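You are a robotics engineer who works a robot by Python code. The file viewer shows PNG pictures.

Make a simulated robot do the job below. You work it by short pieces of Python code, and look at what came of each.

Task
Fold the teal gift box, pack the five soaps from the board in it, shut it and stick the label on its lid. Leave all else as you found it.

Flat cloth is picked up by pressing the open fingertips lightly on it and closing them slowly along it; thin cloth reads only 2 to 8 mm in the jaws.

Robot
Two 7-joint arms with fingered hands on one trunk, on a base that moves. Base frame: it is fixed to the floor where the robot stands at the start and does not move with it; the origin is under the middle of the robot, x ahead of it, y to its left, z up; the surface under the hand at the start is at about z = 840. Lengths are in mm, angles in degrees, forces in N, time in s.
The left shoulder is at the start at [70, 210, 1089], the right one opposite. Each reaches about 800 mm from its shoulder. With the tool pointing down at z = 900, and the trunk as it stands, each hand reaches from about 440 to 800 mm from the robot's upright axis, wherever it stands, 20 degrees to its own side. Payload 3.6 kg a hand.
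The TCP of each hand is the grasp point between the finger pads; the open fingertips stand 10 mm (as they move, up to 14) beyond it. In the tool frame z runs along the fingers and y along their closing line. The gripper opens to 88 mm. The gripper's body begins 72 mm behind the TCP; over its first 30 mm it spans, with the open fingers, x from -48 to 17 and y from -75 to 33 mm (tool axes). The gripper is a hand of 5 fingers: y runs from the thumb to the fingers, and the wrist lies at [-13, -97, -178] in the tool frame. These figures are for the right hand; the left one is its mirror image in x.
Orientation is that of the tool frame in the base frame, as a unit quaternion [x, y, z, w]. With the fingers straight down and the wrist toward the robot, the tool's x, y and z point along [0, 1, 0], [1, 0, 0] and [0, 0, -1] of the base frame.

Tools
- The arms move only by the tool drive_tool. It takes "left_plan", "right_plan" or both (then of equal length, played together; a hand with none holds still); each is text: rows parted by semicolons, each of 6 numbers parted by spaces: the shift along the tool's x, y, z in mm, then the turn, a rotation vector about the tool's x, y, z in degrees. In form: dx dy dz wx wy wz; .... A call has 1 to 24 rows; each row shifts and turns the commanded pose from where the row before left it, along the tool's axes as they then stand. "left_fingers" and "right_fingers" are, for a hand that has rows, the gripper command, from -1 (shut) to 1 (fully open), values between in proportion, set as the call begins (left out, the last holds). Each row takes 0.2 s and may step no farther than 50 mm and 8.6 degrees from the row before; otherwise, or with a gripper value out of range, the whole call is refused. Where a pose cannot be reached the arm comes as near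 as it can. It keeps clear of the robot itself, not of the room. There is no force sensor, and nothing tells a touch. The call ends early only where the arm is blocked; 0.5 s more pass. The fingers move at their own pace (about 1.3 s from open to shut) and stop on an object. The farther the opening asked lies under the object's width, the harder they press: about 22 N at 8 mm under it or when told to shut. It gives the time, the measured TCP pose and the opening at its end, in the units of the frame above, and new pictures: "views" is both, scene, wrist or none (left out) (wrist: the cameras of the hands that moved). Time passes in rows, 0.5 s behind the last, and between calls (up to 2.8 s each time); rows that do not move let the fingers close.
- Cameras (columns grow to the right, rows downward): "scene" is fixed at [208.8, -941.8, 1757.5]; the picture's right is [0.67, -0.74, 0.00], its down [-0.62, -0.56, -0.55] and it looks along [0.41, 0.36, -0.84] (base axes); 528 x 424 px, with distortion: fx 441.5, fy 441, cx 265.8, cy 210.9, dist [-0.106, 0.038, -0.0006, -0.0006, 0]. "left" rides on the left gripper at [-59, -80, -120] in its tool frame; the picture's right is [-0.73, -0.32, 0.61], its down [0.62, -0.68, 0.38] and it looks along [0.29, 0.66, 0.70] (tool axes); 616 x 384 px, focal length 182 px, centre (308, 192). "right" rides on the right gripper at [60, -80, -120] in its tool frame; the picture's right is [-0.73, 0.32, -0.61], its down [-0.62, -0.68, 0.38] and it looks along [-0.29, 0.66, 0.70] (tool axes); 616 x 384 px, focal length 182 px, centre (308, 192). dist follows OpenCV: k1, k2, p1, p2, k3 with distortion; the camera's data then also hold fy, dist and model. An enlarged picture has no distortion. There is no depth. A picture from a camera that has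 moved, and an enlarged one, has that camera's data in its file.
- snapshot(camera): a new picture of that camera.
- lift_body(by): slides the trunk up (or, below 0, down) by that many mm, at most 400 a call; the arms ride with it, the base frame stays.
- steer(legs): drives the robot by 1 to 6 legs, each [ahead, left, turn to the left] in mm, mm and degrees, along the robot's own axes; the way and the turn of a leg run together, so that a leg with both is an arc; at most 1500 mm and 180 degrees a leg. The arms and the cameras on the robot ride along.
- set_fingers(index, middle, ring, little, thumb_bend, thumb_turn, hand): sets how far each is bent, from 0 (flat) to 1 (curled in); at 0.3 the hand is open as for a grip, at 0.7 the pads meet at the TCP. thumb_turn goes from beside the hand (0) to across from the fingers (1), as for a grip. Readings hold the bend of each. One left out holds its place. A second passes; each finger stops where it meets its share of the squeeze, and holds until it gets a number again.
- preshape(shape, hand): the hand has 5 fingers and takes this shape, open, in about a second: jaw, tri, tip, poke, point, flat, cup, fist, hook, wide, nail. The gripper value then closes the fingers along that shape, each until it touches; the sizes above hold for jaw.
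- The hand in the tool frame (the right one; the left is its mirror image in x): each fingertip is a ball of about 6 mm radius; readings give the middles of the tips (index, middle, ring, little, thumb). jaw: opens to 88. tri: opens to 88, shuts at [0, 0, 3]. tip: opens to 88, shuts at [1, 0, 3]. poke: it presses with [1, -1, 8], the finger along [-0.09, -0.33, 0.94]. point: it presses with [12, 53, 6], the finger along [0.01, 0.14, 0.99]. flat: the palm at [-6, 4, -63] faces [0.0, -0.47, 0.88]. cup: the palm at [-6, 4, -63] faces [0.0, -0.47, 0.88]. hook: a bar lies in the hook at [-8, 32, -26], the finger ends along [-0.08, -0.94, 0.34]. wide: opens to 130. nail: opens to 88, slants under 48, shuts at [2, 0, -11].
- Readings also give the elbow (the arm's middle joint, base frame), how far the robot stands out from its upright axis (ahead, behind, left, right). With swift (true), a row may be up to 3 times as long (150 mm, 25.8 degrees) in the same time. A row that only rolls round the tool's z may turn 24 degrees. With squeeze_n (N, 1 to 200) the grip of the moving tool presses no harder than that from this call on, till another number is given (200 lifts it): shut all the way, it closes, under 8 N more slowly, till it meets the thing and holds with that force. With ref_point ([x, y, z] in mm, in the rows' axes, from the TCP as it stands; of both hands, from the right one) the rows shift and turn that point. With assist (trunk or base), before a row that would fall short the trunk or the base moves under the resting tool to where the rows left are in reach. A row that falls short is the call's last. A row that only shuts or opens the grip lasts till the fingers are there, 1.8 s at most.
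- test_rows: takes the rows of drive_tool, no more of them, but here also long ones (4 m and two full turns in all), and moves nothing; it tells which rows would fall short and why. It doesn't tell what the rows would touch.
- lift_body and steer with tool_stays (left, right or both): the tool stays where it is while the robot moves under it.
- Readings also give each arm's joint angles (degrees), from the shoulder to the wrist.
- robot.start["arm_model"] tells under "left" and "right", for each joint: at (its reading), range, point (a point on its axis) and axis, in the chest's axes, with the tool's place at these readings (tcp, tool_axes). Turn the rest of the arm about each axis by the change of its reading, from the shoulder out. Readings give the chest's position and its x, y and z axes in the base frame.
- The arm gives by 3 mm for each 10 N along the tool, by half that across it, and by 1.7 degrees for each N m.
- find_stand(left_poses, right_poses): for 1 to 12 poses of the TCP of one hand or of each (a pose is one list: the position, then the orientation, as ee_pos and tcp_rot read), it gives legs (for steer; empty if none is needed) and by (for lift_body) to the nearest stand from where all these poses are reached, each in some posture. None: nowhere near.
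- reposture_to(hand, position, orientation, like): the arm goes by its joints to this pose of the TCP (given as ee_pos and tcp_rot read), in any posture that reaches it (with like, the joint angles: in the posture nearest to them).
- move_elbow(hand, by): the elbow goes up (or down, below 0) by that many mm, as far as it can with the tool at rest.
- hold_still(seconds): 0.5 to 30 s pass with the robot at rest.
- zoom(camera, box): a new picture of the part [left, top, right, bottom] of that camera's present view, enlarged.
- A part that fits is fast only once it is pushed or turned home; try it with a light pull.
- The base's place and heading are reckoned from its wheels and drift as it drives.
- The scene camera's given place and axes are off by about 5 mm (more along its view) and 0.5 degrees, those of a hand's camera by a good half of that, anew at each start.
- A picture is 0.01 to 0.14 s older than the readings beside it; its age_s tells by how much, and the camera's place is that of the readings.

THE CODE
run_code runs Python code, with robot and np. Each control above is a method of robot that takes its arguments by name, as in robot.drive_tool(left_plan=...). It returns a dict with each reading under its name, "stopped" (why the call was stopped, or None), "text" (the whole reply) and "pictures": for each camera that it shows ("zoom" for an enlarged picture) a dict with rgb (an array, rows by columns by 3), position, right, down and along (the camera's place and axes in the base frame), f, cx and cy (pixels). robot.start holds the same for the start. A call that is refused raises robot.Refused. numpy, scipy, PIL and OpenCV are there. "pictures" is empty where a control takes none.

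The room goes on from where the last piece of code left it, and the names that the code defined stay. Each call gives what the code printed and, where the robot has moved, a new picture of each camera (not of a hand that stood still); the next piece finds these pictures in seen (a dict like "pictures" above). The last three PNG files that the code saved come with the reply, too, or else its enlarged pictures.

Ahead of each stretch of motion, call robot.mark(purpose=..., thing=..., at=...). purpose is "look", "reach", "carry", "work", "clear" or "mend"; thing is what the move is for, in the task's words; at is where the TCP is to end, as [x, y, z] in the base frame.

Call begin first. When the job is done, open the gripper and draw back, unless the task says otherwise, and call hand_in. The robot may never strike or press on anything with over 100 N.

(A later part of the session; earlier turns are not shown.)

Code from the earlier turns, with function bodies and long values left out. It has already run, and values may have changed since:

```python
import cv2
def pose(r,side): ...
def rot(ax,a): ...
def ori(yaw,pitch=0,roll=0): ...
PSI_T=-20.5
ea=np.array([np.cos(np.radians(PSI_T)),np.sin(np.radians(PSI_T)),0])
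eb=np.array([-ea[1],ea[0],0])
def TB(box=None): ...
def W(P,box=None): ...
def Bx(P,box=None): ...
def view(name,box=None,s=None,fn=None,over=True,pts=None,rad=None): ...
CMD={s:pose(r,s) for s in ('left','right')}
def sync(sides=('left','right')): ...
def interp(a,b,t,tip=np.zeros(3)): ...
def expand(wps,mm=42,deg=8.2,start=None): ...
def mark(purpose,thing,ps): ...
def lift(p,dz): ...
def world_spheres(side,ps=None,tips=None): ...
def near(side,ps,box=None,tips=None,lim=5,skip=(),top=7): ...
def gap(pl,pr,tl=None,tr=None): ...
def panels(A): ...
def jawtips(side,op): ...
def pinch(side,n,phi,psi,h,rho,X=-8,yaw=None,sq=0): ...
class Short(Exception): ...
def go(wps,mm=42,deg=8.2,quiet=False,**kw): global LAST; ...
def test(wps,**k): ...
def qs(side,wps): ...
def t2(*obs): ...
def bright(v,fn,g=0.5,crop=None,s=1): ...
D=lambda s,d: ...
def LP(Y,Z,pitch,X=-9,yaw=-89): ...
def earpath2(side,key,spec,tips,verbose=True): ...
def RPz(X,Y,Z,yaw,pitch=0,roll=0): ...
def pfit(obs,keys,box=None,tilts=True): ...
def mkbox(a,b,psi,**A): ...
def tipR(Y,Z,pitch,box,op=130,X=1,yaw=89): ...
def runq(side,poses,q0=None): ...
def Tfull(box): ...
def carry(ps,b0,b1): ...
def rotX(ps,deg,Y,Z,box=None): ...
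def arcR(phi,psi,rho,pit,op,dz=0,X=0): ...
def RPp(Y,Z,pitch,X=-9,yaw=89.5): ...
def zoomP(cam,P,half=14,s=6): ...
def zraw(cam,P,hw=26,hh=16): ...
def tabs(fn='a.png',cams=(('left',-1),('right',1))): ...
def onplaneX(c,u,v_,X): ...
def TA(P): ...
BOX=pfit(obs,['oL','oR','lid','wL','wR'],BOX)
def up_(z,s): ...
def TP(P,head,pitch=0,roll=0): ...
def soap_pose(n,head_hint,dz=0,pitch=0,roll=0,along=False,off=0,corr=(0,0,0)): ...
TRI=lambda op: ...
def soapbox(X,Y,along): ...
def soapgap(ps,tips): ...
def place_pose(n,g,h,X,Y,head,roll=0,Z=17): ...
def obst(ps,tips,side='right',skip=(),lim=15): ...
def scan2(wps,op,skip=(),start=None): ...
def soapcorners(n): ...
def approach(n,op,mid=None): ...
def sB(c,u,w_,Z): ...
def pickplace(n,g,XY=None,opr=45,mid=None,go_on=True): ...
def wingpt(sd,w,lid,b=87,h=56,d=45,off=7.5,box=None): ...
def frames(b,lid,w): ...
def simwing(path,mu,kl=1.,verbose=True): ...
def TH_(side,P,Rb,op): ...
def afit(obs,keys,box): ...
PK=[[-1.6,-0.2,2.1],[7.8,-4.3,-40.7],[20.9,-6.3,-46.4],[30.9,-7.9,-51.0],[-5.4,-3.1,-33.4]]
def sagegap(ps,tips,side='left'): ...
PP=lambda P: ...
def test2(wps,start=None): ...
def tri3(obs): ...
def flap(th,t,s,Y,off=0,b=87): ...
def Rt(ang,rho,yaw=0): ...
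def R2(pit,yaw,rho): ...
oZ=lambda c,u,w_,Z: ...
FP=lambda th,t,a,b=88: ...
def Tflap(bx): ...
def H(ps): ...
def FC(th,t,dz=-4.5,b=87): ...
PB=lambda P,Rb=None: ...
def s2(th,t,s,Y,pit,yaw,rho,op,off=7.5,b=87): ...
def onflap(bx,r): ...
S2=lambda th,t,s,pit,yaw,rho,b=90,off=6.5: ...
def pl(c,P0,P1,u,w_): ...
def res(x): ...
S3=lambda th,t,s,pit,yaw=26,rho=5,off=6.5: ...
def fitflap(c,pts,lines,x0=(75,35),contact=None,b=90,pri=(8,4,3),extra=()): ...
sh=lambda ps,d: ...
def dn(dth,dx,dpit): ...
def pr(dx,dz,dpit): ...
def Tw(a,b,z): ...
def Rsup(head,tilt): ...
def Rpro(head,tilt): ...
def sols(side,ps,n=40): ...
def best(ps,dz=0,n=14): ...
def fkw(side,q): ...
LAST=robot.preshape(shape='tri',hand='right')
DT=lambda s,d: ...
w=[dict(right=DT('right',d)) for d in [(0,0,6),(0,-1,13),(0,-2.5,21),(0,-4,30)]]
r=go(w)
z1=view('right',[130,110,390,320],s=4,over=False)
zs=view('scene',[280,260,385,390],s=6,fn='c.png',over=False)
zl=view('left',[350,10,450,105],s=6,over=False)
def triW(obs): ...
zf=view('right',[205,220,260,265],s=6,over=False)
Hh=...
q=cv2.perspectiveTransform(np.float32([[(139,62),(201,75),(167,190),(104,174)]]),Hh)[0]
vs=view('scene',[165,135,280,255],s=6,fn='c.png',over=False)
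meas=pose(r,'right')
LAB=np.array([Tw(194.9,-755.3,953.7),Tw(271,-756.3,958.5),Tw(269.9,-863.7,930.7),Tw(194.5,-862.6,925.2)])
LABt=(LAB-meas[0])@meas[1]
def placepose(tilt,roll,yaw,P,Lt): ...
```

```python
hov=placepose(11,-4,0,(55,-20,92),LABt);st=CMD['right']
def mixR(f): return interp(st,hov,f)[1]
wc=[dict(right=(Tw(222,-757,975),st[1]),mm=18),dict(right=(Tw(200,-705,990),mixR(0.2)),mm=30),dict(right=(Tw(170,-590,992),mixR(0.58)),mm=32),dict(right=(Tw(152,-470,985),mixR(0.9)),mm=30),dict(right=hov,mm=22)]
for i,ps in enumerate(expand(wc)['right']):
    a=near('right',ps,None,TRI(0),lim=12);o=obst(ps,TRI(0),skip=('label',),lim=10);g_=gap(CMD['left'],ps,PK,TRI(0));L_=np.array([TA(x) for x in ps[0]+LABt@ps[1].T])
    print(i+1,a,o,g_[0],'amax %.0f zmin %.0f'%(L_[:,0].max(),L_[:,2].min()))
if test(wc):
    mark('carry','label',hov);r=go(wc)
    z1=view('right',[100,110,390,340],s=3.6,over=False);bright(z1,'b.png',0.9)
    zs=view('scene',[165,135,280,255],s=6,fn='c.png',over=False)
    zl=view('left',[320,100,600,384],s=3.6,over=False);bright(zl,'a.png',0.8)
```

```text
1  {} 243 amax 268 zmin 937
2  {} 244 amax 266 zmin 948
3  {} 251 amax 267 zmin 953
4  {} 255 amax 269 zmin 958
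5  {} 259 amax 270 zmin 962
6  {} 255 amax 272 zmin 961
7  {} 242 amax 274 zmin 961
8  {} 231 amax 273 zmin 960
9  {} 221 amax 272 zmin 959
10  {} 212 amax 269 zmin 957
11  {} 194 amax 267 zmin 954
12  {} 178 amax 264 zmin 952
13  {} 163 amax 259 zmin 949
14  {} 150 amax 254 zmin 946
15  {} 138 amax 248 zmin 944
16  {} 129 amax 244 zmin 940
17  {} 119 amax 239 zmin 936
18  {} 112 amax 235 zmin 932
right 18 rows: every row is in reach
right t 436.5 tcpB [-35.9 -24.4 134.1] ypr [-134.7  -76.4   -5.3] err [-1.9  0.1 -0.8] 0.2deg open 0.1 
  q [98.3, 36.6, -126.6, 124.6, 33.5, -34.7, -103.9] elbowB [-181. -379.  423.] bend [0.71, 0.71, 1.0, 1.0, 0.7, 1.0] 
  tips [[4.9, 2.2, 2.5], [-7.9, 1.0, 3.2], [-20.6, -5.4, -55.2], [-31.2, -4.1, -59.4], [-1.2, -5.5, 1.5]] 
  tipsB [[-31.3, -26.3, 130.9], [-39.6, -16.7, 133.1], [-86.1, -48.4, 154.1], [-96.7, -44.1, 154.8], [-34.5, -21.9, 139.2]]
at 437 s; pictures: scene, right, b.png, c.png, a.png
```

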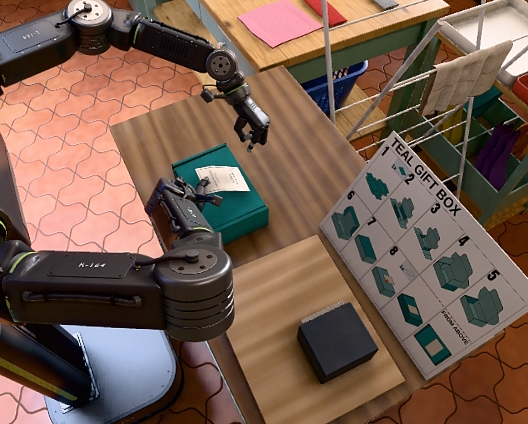

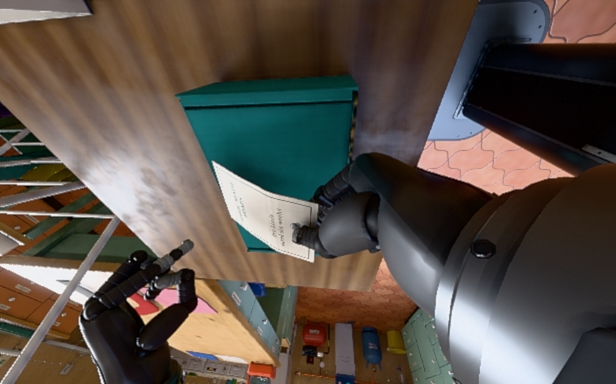

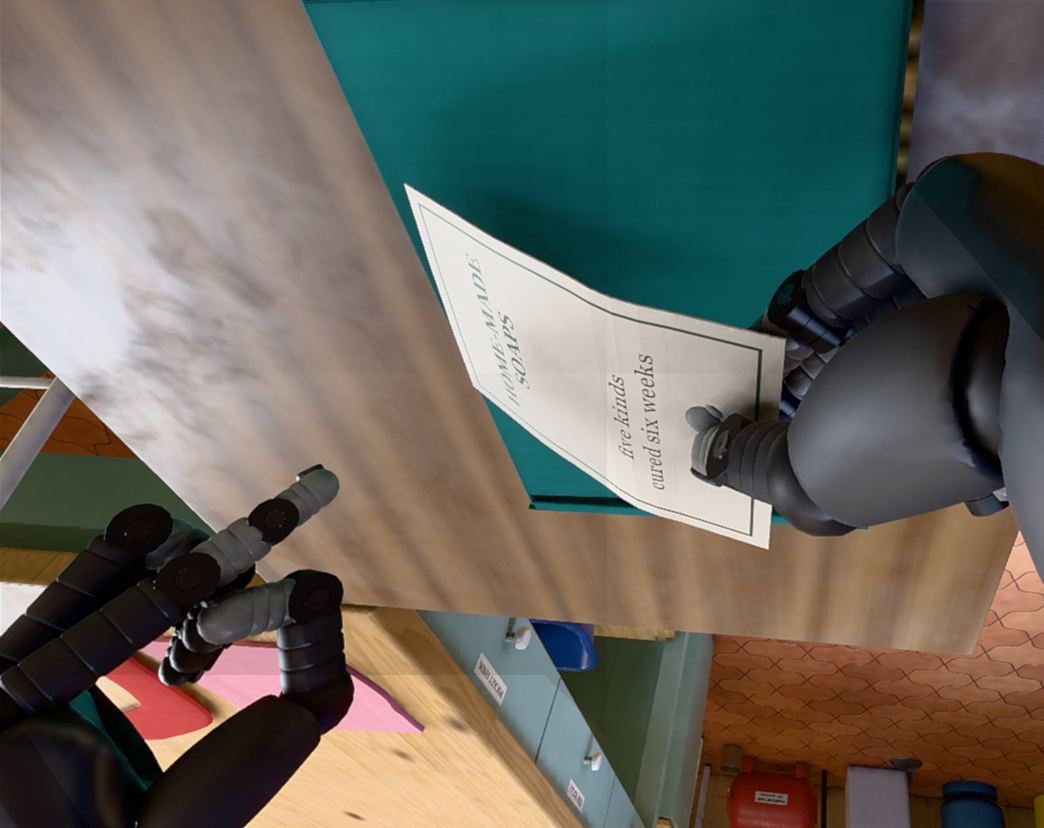

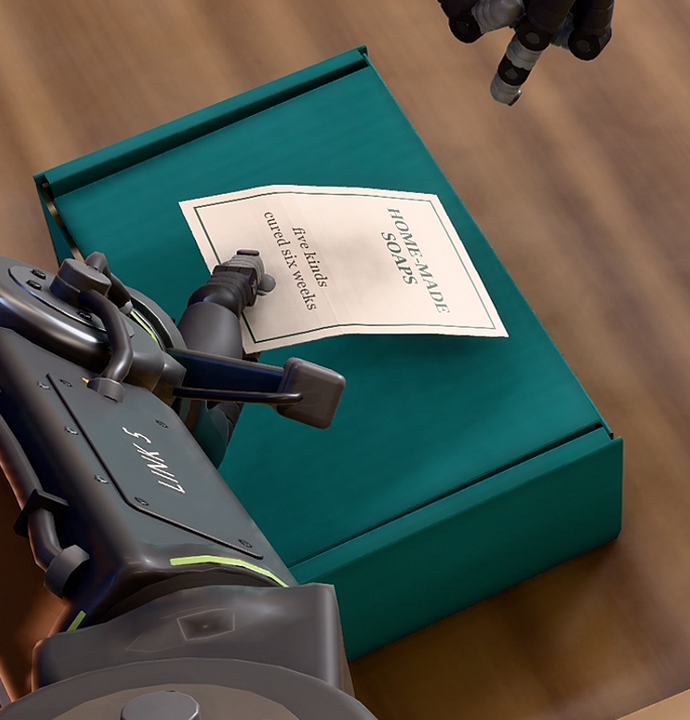

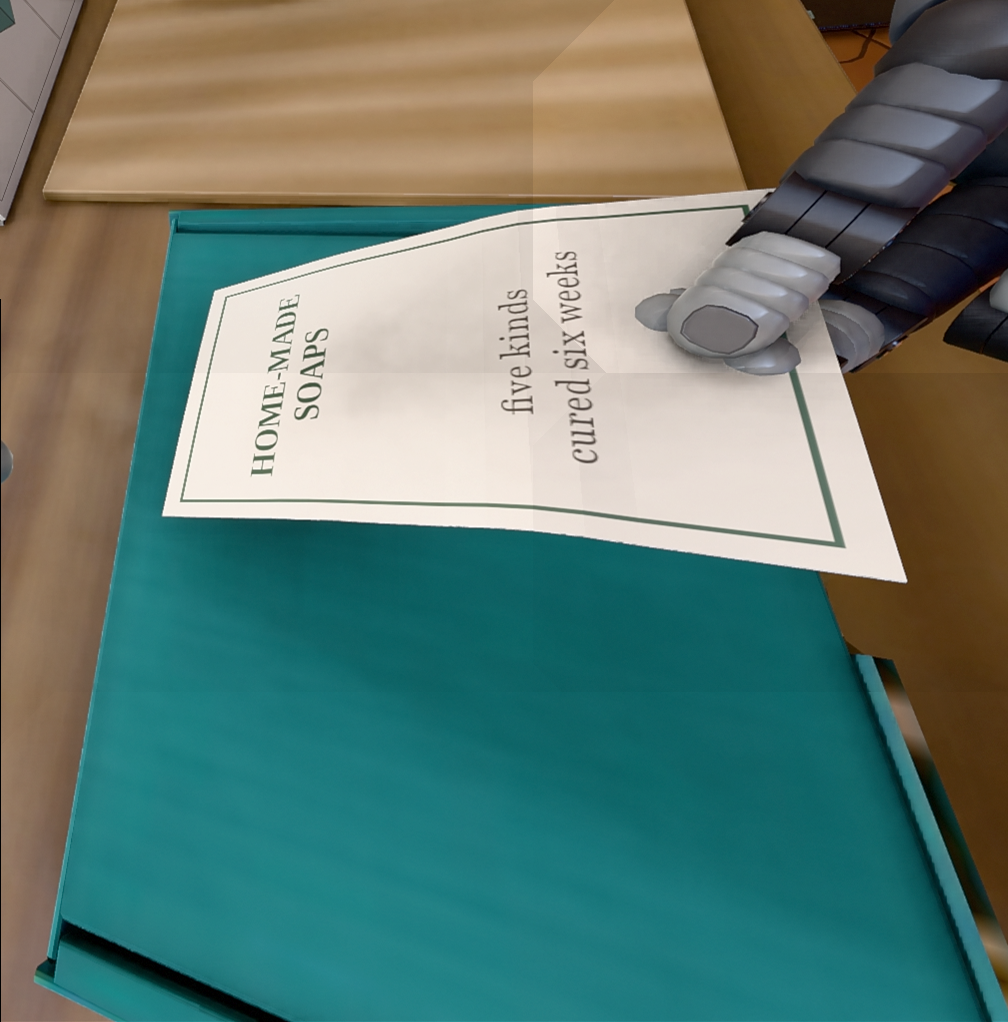

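```python
R_=lambda u,w_:(z1,u+9,w_+4,0)
pts={}
for k,o in dict(nr=[R_(785,337),(zs,245,353,1)],nl=[R_(770,549),(zs,179,202,1),(zl,907,582,0)],fl=[R_(473,386),(zs,436,195,1),(zl,163,516,0)],fr=[R_(405,184),(zs,509,337,1),(zl,214,290,0)],
  fl2=[(zs,436,195,1),(zl,163,516,0)],fr2=[(zs,509,337,1),(zl,214,290,0)],BL=[R_(530,508),(zs,366,47,1),(zl,35,975,0)],BL2=[(zs,366,47,1),(zl,35,975,0)],BR2=[(zs,622,438,1),(zl,170,212,0)],lidBL=[(zs,369,63,1),(zl,64,919,0)],lidBR=[(zs,604,425,1),(zl,168,233,0)]).items():
    pts[k],e=tri3(o);print(k,pts[k],e)
```

```text
nr [-47.7 -50.5 129.7] 1.7
nl [-43.6  21.7 136.4] 2.5
fl [59.2 14.2 88.7] 0.9
fr [ 53.6 -62.7  88.3] 1.3
fl2 [59.2 14.2 88.8] 0.8
fr2 [ 53.4 -61.8  89.2] 0.5
BL [ 73.2 114.7  70.9] 2.1
BL2 [ 74.4 115.3  68.4] 1.1
BR2 [  74.8 -113.3   72. ] 0.7
lidBL [ 69.9 103.6  72.1] 1.7
lidBR [  73.5 -103.6   70.1] 0.4
at 437 s; pictures: none, as the robot has not moved
```

```python
fm=W((pts['fl']+pts['fr'])/2);Tb=TB()[:3,:3]
def corr(dz,frac=1):
    Rc=Tb@rot('z',4.4*frac)@rot('y',2.5*frac)@Tb.T;return (fm+Rc@(CMD['right'][0]-fm)+Tb@np.array([-0.8*frac,5.8*frac,dz]),Rc@CMD['right'][1])
p1,p2=corr(-10),corr(-17.5)
e_=pose(r,'right')[0]-CMD['right'][0];print(Bx(p2[0]+e_).round(1),near('right',(p2[0]+e_,p2[1]),None,TRI(0),lim=15),'|',near('right',(p2[0]+e_,p2[1]),None,TRI(14),lim=15))
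cloud=np.array([[56-100*np.cos(np.radians(30))*u,y,73+100*np.sin(np.radians(33))*u] for u in np.linspace(0,1.12,20) for y in np.linspace(-56,20,12)])
for o in [(-75,15,-10),(-65,15,-10),(-60,12,-20),(-75,20,0)]:
    p=PB((53.5,-18,80),ori(*o));c,rr,nm=world_spheres('left',p,PK);d=np.linalg.norm(Bx(c)[:,None]-cloud[None],axis=2).min(1)-rr;i=[j for j in np.argsort(d) if not nm[j].startswith('index')][0]
    Q,e=runq('left',[lift(p,25),p]);print(o,nm[i],d[i].round(),near('left',p,None,PK,lim=12),gap(p,p2,PK,TRI(14)),Q[-1],round(e,1),'axis',(ori(*o)@[0.09,-0.33,0.94]).round(2))
```

```text
[-34.3 -25.4 120.5] middle1/lid 11, middle2/lid 11, middle1/t 14, middle2/t 14 | middle1/lid 7, middle2/lid 7, middle1/t 9, middle2/t 10, middle1/f 11, middle2/f 11, middletip/lid 13
(-75, 15, -10) thumb1 12.0 indextip/lid 0, index2/lid 10 (64, 'thumb0', 'thumbtip') [ 73.  25. -95.  69. 130. -38. -55.] 0.0 axis [-0.1   0.05 -0.99]
(-65, 15, -10) thumb1 8.0 indextip/lid 0, index2/lid 10 (56, 'thumb0', 'thumbtip') [  77.   28. -102.   77.  124.  -24.  -39.] 0.0 axis [-0.11  0.03 -0.99]
(-60, 12, -20) thumb1 12.0 indextip/lid 0, index2/lid 9 (59, 'thumb0', 'thumbtip') [  76.   26. -101.   72.  129.  -30.  -35.] 0.0 axis [-0.28 -0.02 -0.96]
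(-75, 20, 0) thumb1 5.0 indextip/lid 0, index2/lid 11 (54, 'palm', 'thumbtip') [ 71.  29. -95.  78. 125. -27. -59.] 0.0 axis [ 0.09  0.01 -1.  ]
at 437 s; pictures: none, as the robot has not moved
```

```python
sync(['left']);RbT=ori(-75,16,-8);PT_=lambda P:PB(P,RbT)
w=[dict(right=corr(-5,0.6),left=PB((78,2,118),ori(-64,8,-14))),dict(right=corr(-12),left=PT_((57,-17,106))),dict(right=corr(-15.5)),dict(right=p2)]
mark('carry','label',p2);r=go(w)
z1=view('right',[100,110,390,340],s=3.6,over=False);bright(z1,'b.png',0.9)
zs=view('scene',[165,135,280,255],s=6,fn='c.png',over=False)
zl=view('left',[240,100,520,384],s=3.6,over=False);bright(zl,'a.png',0.8)
```

```text
left t 438.4 tcpB [ 58.6 -17.3 107.6] ypr [-74.8  16.2  -8. ] err [-0.1 -1.1 -0.2] 0.2deg open 0.1 
  q [75.7, 27.5, -94.9, 74.2, 127.1, -35.9, -51.0] elbowB [-158.  316.  329.] bend [0.71, 0.93, 0.95, 0.96, 1.0, 1.0] 
  tips [[-2.5, -0.6, 2.4], [8.3, -2.8, -39.0], [21.4, -6.0, -45.4], [31.4, -7.1, -52.1], [-4.8, -3.0, -33.7]] 
  tipsB [[55.9, -18.1, 105.5], [67.9, -0.7, 142.8], [79.8, 7.5, 146.2], [89.5, 13.2, 150.8], [55.0, -5.6, 139.5]]
right t 438.4 tcpB [-33.  -25.3 123.2] ypr [-130.3  -74.8   -6.9] err [-0.5  0.1  1.9] 0.4deg open 0.1 
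  q [101.1, 35.1, -131.2, 120.9, 38.8, -25.9, -109.8] elbowB [-178. -371.  433.] bend [0.71, 0.71, 1.0, 1.0, 0.7, 1.0] 
  tips [[7.7, 0.8, 3.3], [-7.9, 1.0, 3.2], [-20.6, -5.4, -55.2], [-31.2, -4.1, -59.4], [-1.9, -5.7, 1.9]] 
  tipsB [[-25.4, -27.9, 120.6], [-37.3, -18.0, 122.4], [-80.3, -53.2, 145.2], [-91.2, -49.8, 146.3], [-31.8, -22.0, 128.4]]
at 438 s; pictures: scene, right, left, b.png, c.png, a.png
```

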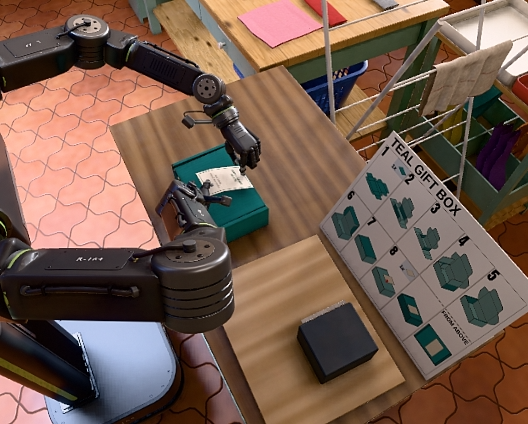

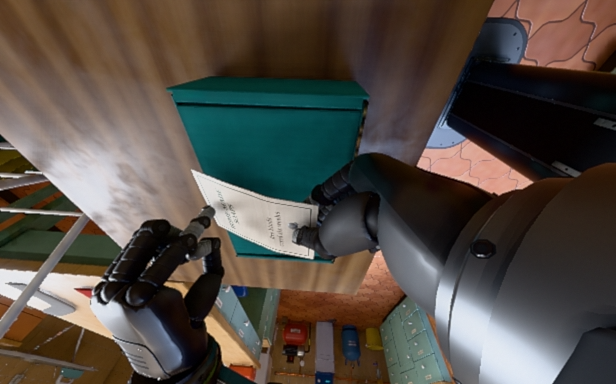

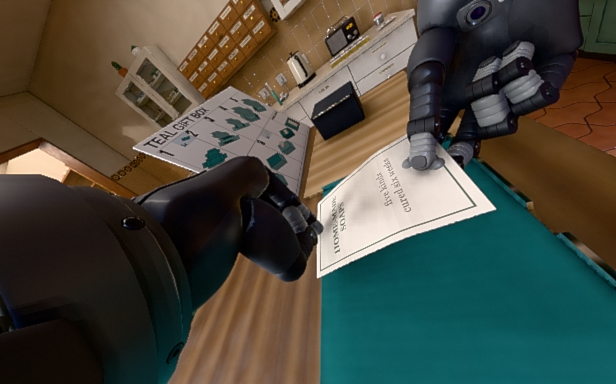

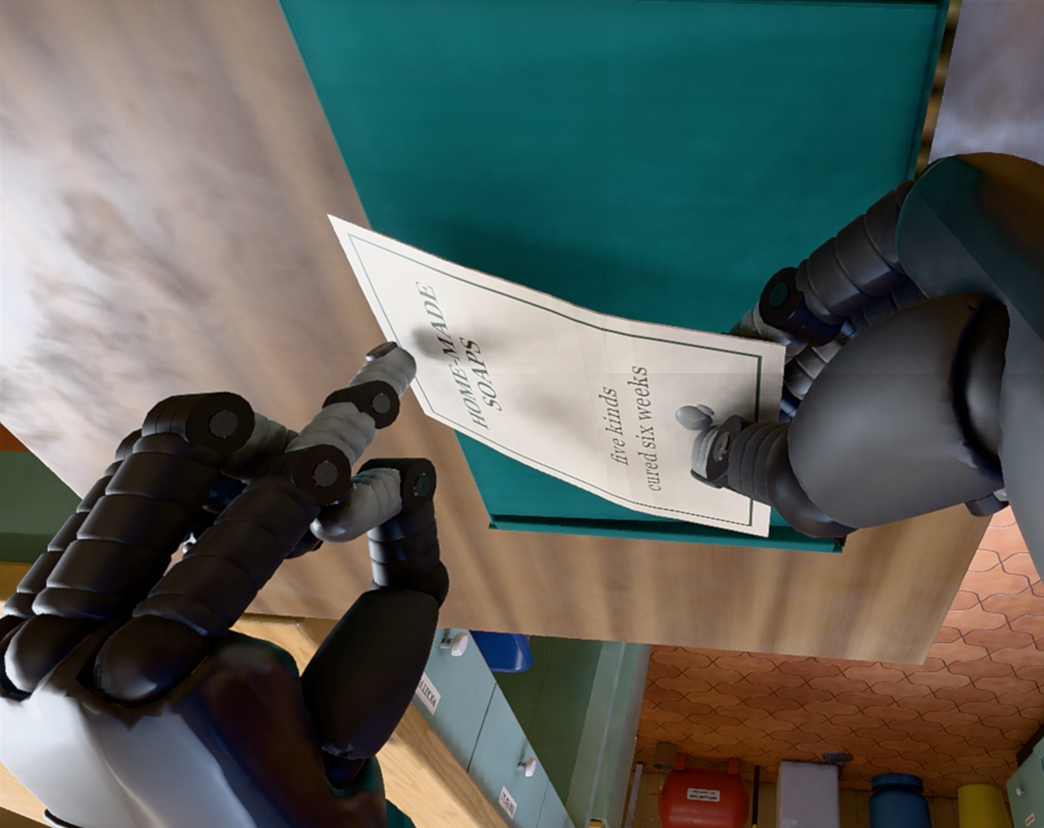

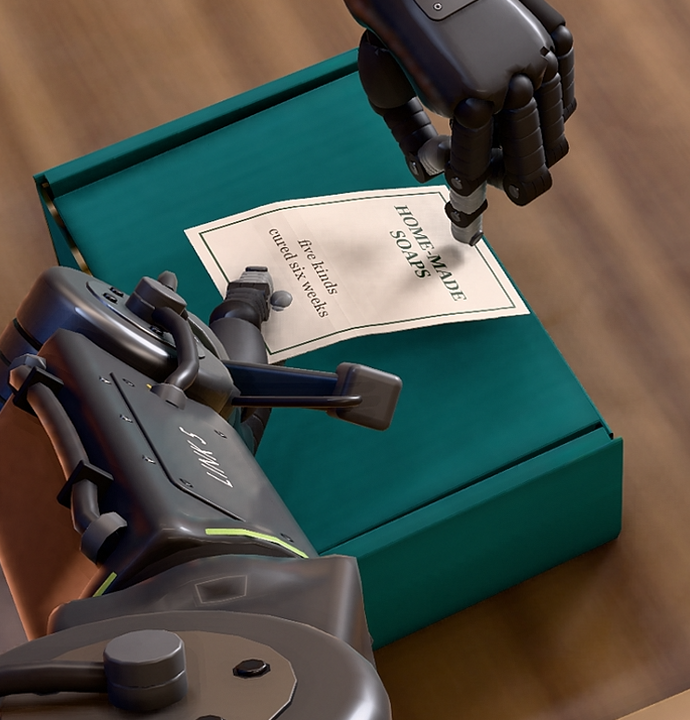

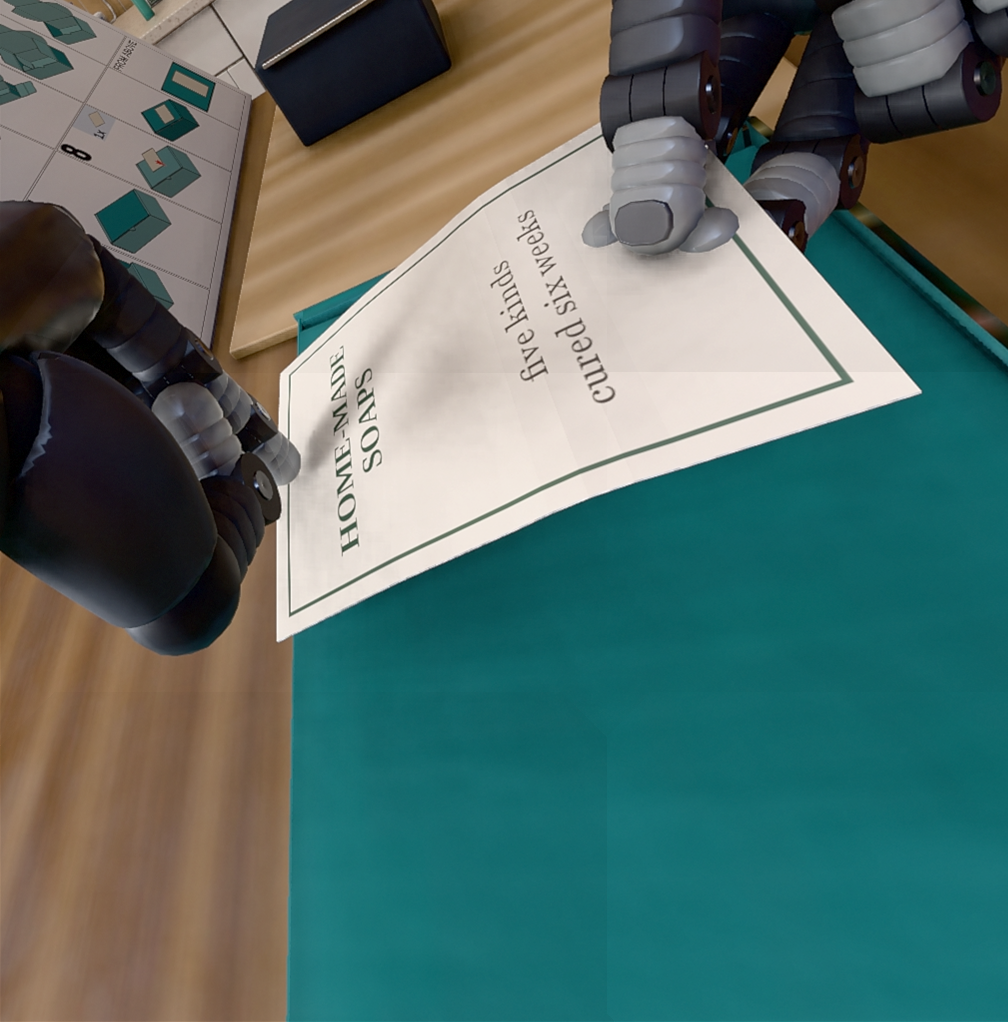

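```python
R_=lambda u,w_:(z1,u+9,w_+4,0)
for k,o in dict(nr=[R_(784,344),(zs,268,364,1)],nl=[R_(769,537),(zs,184,229,1),(zl,921,393,0)],fl=[R_(425,413),(zl,277,642,0)],fr=[R_(328,214),(zs,530,314,1),(zl,280,373,0)],hl=[R_(632,510),(zs,282,198,1),(zl,586,497,0)]).items():
    pts[k],e=tri3(o);print(k,pts[k],e)
```

```text
nr [-42.5 -60.7 132. ] 1.7
nl [-44.4  19.5 123.2] 2.5
fl [64.1 17.3 91.1] 0.1
fr [ 64.1 -59.6  95.3] 0.2
hl [ -5.3  18.9 118.4] 3.3
at 438 s; pictures: none, as the robot has not moved
```

```python
fm=W((pts['fl']+pts['fr'])/2);c0=CMD['right']
def corr2(f_):
    Rc=Tb@rot('y',9*f_)@rot('x',3*f_)@Tb.T;return (fm+Rc@(c0[0]-fm)+Tb@np.array([-8.3,2.6,-21.5])*f_,Rc@c0[1])
p2=corr2(1);print(Bx(p2[0]).round(1),near('right',p2,None,TRI(0),lim=15),'|',near('right',p2,None,TRI(14),lim=15))
mark('carry','label',p2);r=go([dict(right=corr2(f_)) for f_ in (0.35,0.65,0.87,1)])
z1=view('right',[100,110,390,340],s=3.6,over=False);bright(z1,'b.png',0.9)
zs=view('scene',[165,135,280,255],s=6,fn='c.png',over=False)
zl=view('left',[240,100,520,384],s=3.6,over=False);bright(zl,'a.png',0.8)
```

```text
[-35.2 -24.3 114.3] middle1/lid 9, middle2/lid 9, middle1/t 10, middle2/t 11, middle1/f 11, index1/lid 12, middle2/f 12 | middle1/lid 5, middle2/lid 6, middle1/t 7, middle2/t 7, middle1/f 7, middle2/f 8, index1/lid 8
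right t 439.8 tcpB [-35.3 -24.2 115.7] ypr [-131.5  -71.   -15.8] err [-0.1  0.1  1.4] 0.2deg open 0.1 
  q [107.7, 29.5, -139.5, 117.0, 53.6, -12.7, -112.3] elbowB [-168. -347.  463.] bend [0.7, 0.71, 1.0, 1.0, 0.7, 1.0] 
  tips [[8.2, 2.4, 3.2], [-8.4, 1.2, 2.9], [-20.6, -5.4, -55.2], [-31.2, -4.1, -59.4], [-1.9, -5.7, 1.9]] 
  tipsB [[-28.6, -27.1, 110.3], [-40.3, -16.7, 116.0], [-78.9, -53.0, 143.5], [-89.4, -49.6, 146.6], [-33.3, -21.1, 120.8]]
at 440 s; pictures: scene, right, b.png, c.png, a.png
```

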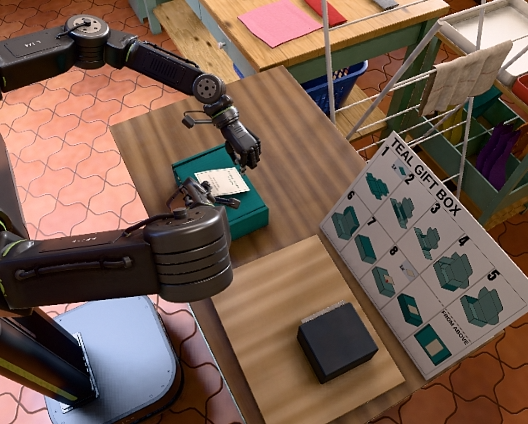

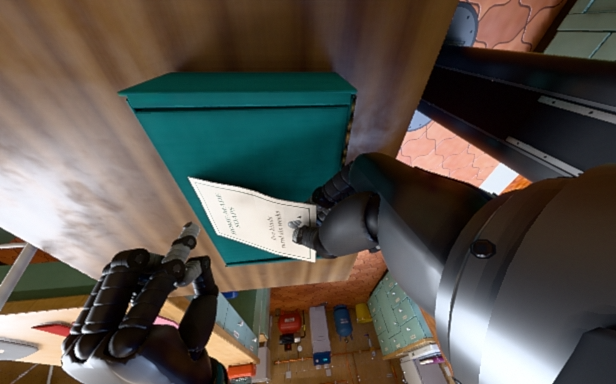

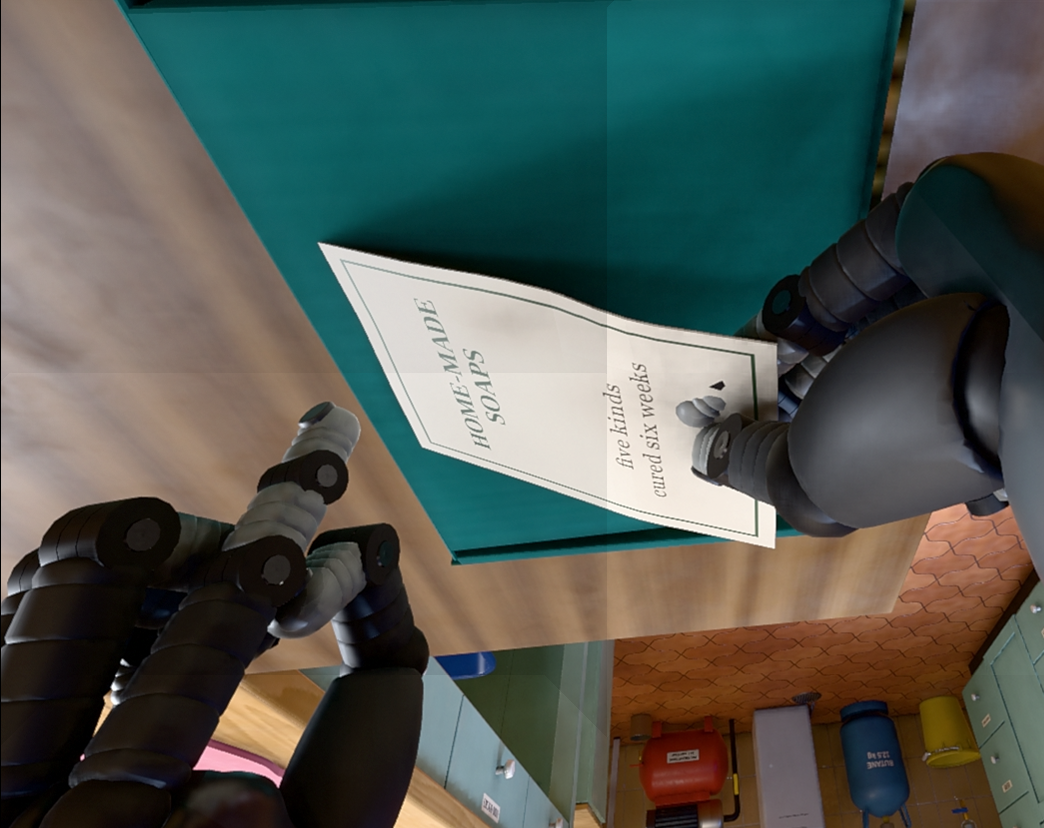

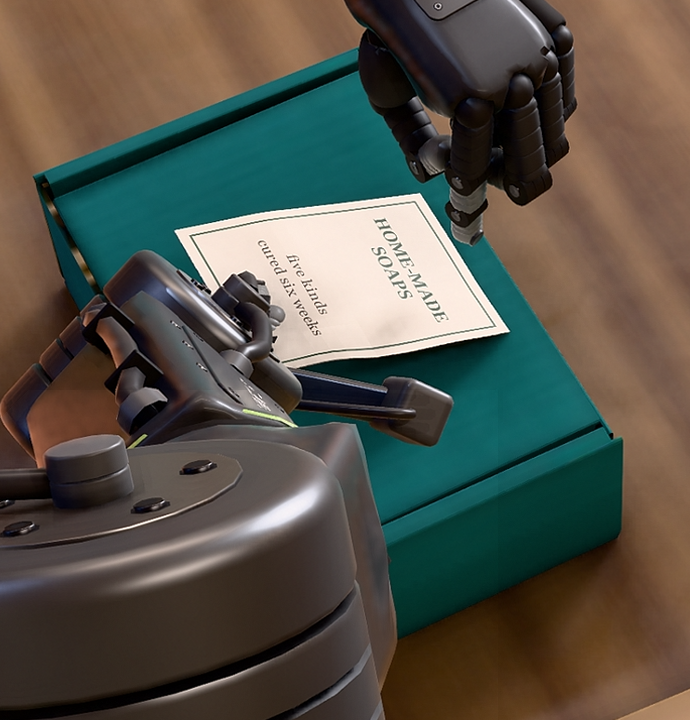

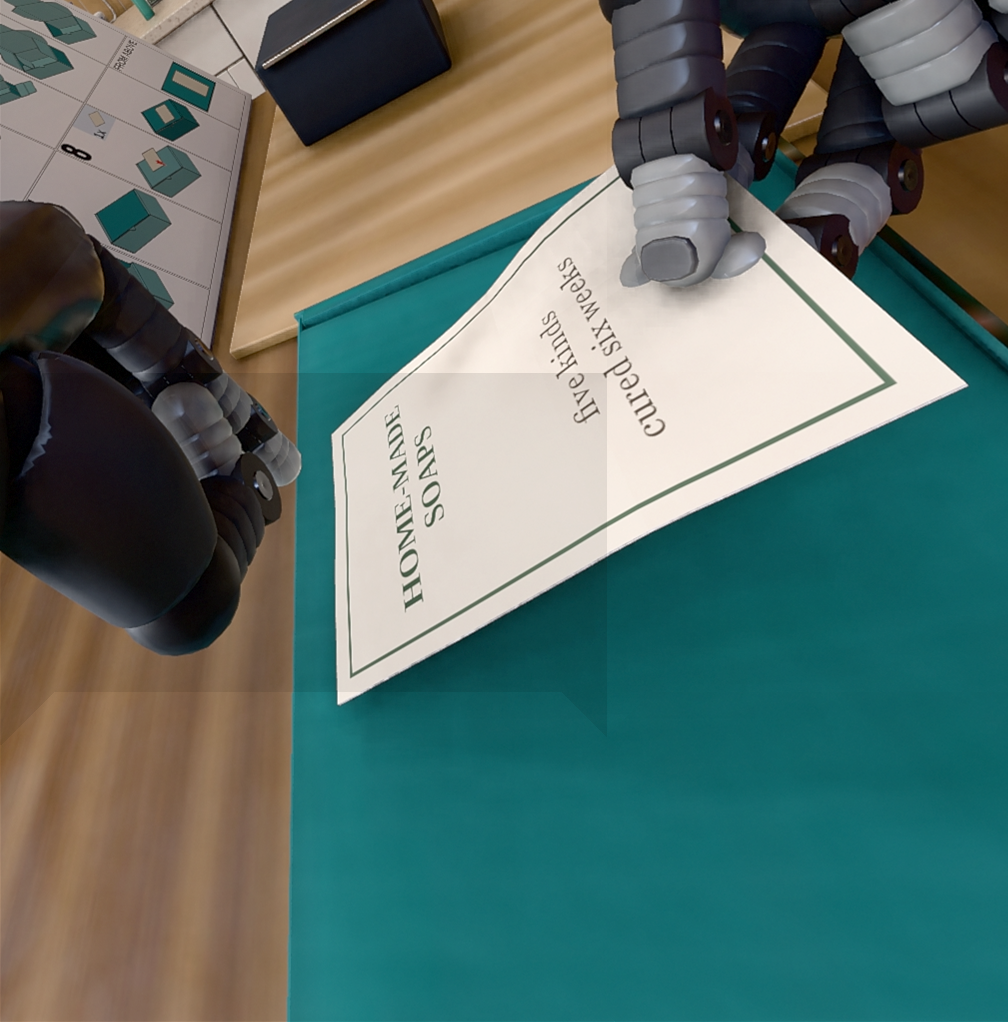

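```python
R_=lambda u,w_:(z1,u+9,w_+4,0)
for k,o in dict(nl=[R_(775,548),(zs,175,230,1),(zl,968,385,0)],fl=[R_(423,447),(zs,420,194,1),(zl,338,705,0)],fr=[R_(318,242),(zs,510,331,1),(zl,332,434,0)],lidBR=[(zs,604,425,1),(zl,300,330,0)],lidBL=[R_(455,551),(zs,369,63,1)]).items():
    pts[k],e=tri3(o);print(k,pts[k],e)
print('scene only',[sB(zs,u,w_,72.5).round(1).tolist() for u,w_ in [(420,194),(510,331),(369,63),(604,425)]])
```

```text
nl [-47.7  20.4 123.6] 2.6
fl [57.3 26.4 77.8] 0.9
fr [ 59.9 -50.2  73.3] 1.0
lidBR [  72.1 -105.    72.3] 0.2
lidBL [ 69.6 103.7  72.6] 2.0
scene only [[59.7, 29.9, 72.5], [60.7, -48.4, 72.5], [71.6, 103.2, 72.5], [72.3, -105.0, 72.5]]
at 440 s; pictures: none, as the robot has not moved
```

```python
fm=W((pts['fl']+pts['fr'])/2);c0=CMD['right']
def corr3(f_,dz):
    Rc=Tb@rot('z',-1.5*f_)@rot('x',-2.5*f_)@Tb.T;return (fm+Rc@(c0[0]-fm)+Tb@np.array([-3*f_,-7.5*f_,dz]),Rc@c0[1])
p2=corr3(1,-2);print(Bx(p2[0]).round(1),near('right',p2,None,TRI(0),lim=15))
mark('carry','label',p2);r=go([dict(right=corr3(0.3,2)),dict(right=corr3(0.8,2)),dict(right=corr3(1,0.5)),dict(right=p2)])
z1=view('right',[100,110,390,340],s=3.6,over=False);bright(z1,'b.png',0.9)
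zs=view('scene',[165,135,280,255],s=6,fn='c.png',over=False)
zl=view('left',[240,100,520,384],s=3.6,over=False);bright(zl,'a.png',0.8)
```

```text
[-38.4 -27.7 112.8] middle1/lid 8, middle2/lid 8, middle1/t 9, middle2/t 10, middle1/f 10, middle2/f 10, index1/lid 11
right t 441.0 tcpB [-37.4 -26.7 115.4] ypr [-133.5  -69.2  -14.1] err [1.  1.  2.6] 0.4deg open 0.1 
  q [107.6, 29.7, -138.5, 118.4, 52.7, -16.8, -110.6] elbowB [-168. -347.  463.] bend [0.71, 0.71, 1.0, 1.0, 0.7, 1.0] 
  tips [[7.0, 2.7, 3.0], [-8.4, 1.2, 2.9], [-20.6, -5.4, -55.2], [-31.2, -4.1, -59.4], [-1.0, -6.0, 2.2]] 
  tipsB [[-31.8, -29.4, 110.2], [-42.1, -19.0, 115.4], [-81.8, -53.1, 144.3], [-92.2, -49.2, 147.1], [-34.4, -23.8, 120.3]]
at 441 s; pictures: scene, right, b.png, c.png, a.png
```

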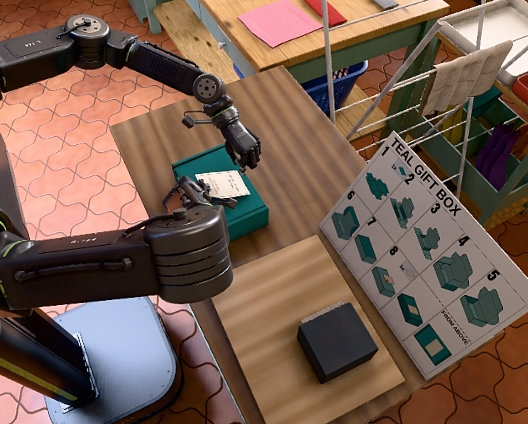

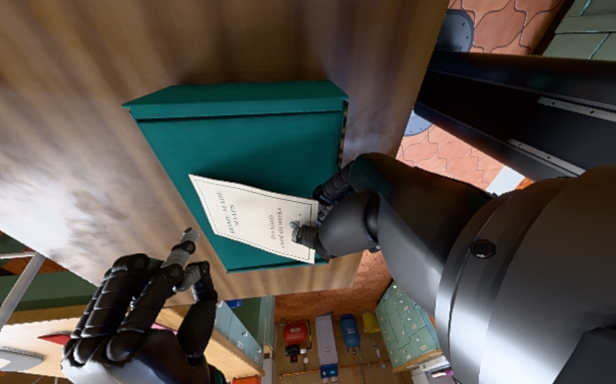

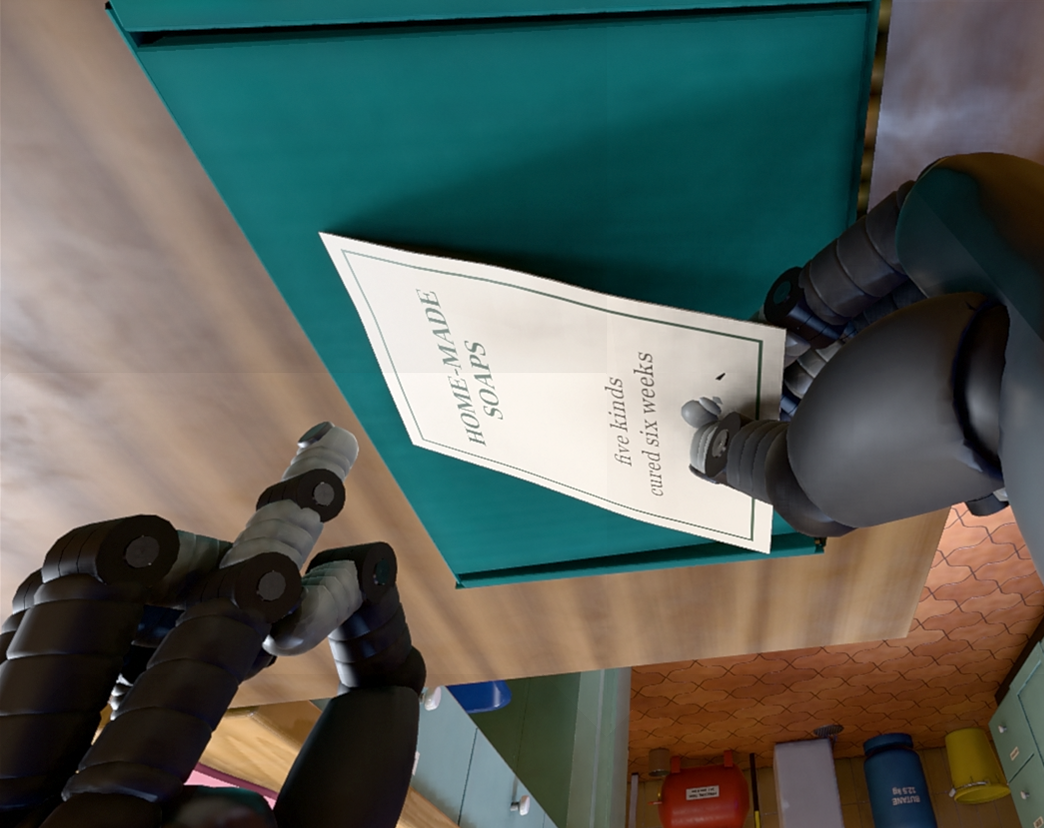

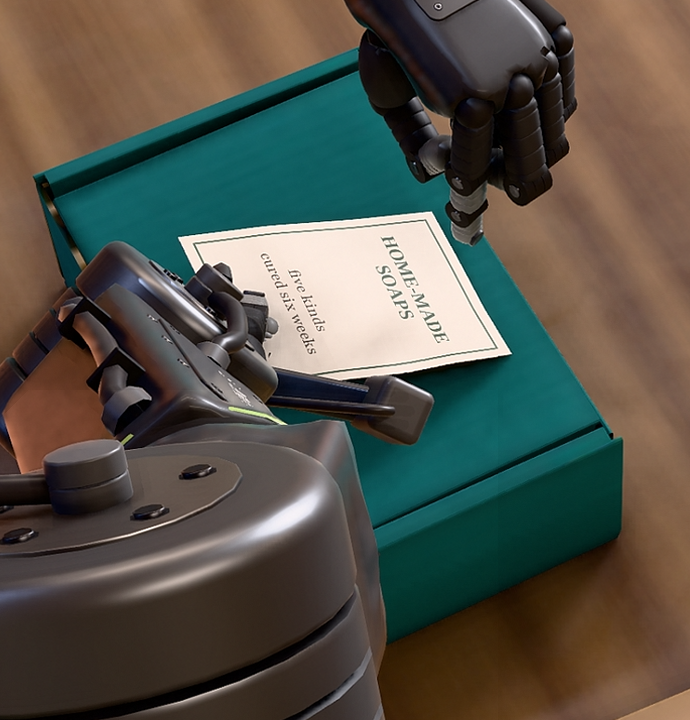

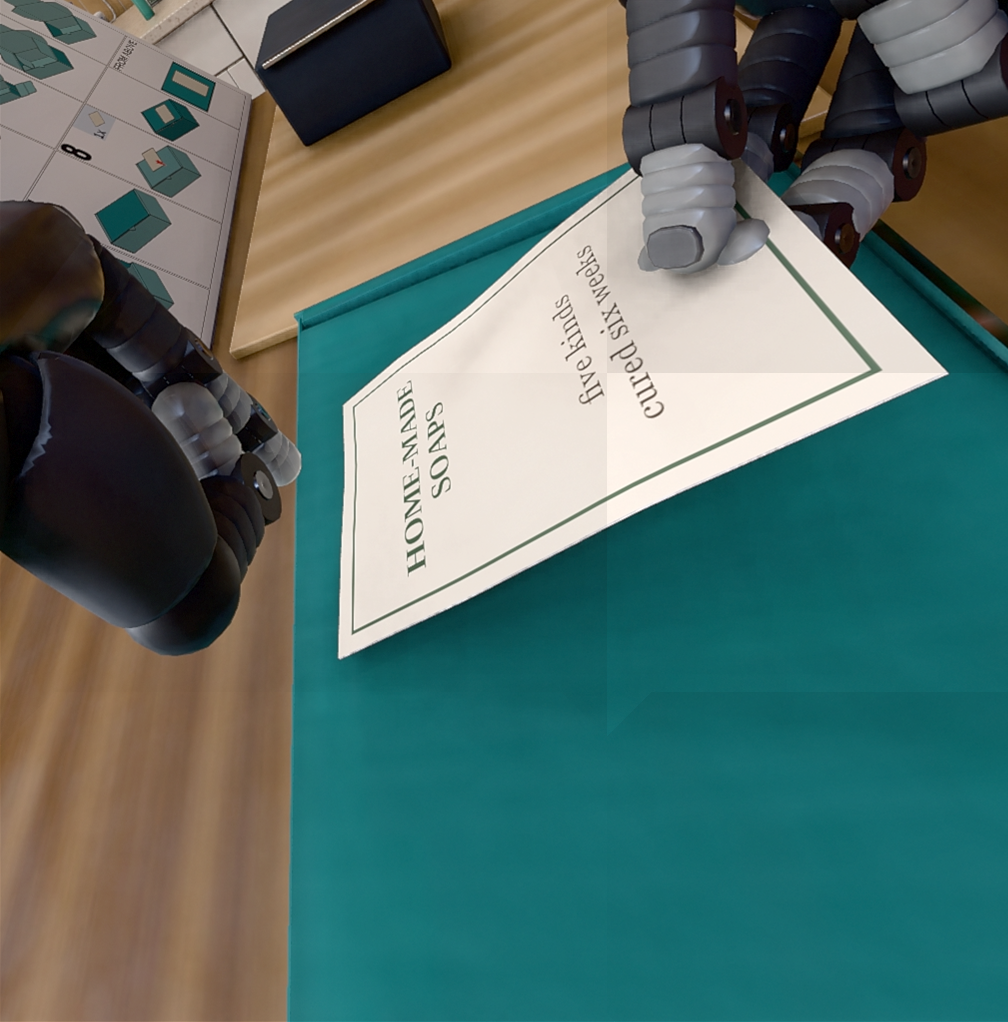

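```python
R_=lambda u,w_:(z1,u+9,w_+4,0)
for k,o in dict(nl=[R_(769,553),(zs,178,237,1),(zl,948,375,0)],fl=[R_(413,444),(zs,432,211,1),(zl,339,659,0)],fr=[R_(319,233),(zs,512,354,1),(zl,343,404,0)],lidBR=[R_(137,50),(zs,604,425,1),(zl,300,330,0)]).items():
    pts[k],e=tri3(o);print(k,pts[k],e)
print('scene only',[sB(zs,u,w_,72.5).round(1).tolist() for u,w_ in [(432,211),(512,354)]])
```

```text
nl [-47.7  17.5 122.4] 2.5
fl [57.5 16.7 76.6] 1.3
fr [ 55.3 -60.1  73.6] 0.7
lidBR [  71.9 -104.4   72.6] 0.6
scene only [[60.1, 19.7, 72.5], [56.4, -58.6, 72.5]]
at 441 s; pictures: none, as the robot has not moved
```

```python
sync(['left']);PK=LAST['left_fingertips'] if 'left_fingertips' in LAST else PK;print(PK)
pin=PT_((50,-20,77.3))
mark('work','label',pin)
r=go([dict(left=PT_((51,-20,92))),dict(left=PT_((50.5,-20,84))),dict(left=PT_((50,-20,80)),right=D('right',(2,0,-1.5))),dict(left=pin,right=D('right',(4,0,-2.5)))])
z1=view('right',[100,110,390,340],s=3.6,over=False);bright(z1,'b.png',0.9)
zs=view('scene',[165,135,280,255],s=6,fn='c.png',over=False)
zl=view('left',[240,60,560,384],s=3.2,over=False);bright(zl,'a.png',0.8)
```

```text
[[-2.5, -0.6, 2.4], [8.3, -2.8, -39.0], [21.4, -6.0, -45.4], [31.4, -7.1, -52.1], [-4.8, -3.0, -33.7]]
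left t 442.4 tcpB [ 51.4 -19.9  80.9] ypr [-74.9  16.3  -8. ] err [-1.3 -0.7  1.5] 0.3deg open 0.1 
  q [72.1, 26.9, -94.3, 73.3, 126.0, -34.4, -52.9] elbowB [-162.  318.  312.] bend [0.71, 0.93, 0.95, 0.96, 1.0, 1.0] 
  tips [[-2.1, -0.2, 2.2], [8.3, -2.8, -39.0], [21.4, -6.0, -45.4], [31.4, -7.1, -52.1], [-4.8, -3.0, -33.7]] 
  tipsB [[49.3, -20.9, 79.0], [60.7, -3.3, 116.0], [72.7, 5.0, 119.4], [82.3, 10.6, 124.1], [47.9, -8.1, 112.8]]
right t 442.4 tcpB [-35.3 -27.2 112.3] ypr [-133.5  -69.2  -14.1] err [-0.9  0.5  2. ] 0.4deg open 0.1 
  q [107.5, 29.3, -138.9, 117.5, 53.1, -16.1, -110.9] elbowB [-166. -351.  465.] bend [0.7, 0.72, 1.0, 1.0, 0.7, 1.0] 
  tips [[6.4, 1.8, 3.3], [-7.0, -0.6, 3.4], [-20.6, -5.4, -55.2], [-31.2, -4.1, -59.4], [0.6, -5.2, 2.3]] 
  tipsB [[-29.6, -29.2, 108.0], [-38.0, -19.9, 113.4], [-79.7, -53.6, 141.2], [-90.1, -49.7, 144.0], [-31.4, -25.3, 116.1]]
at 442 s; pictures: scene, left, b.png, c.png, a.png
```

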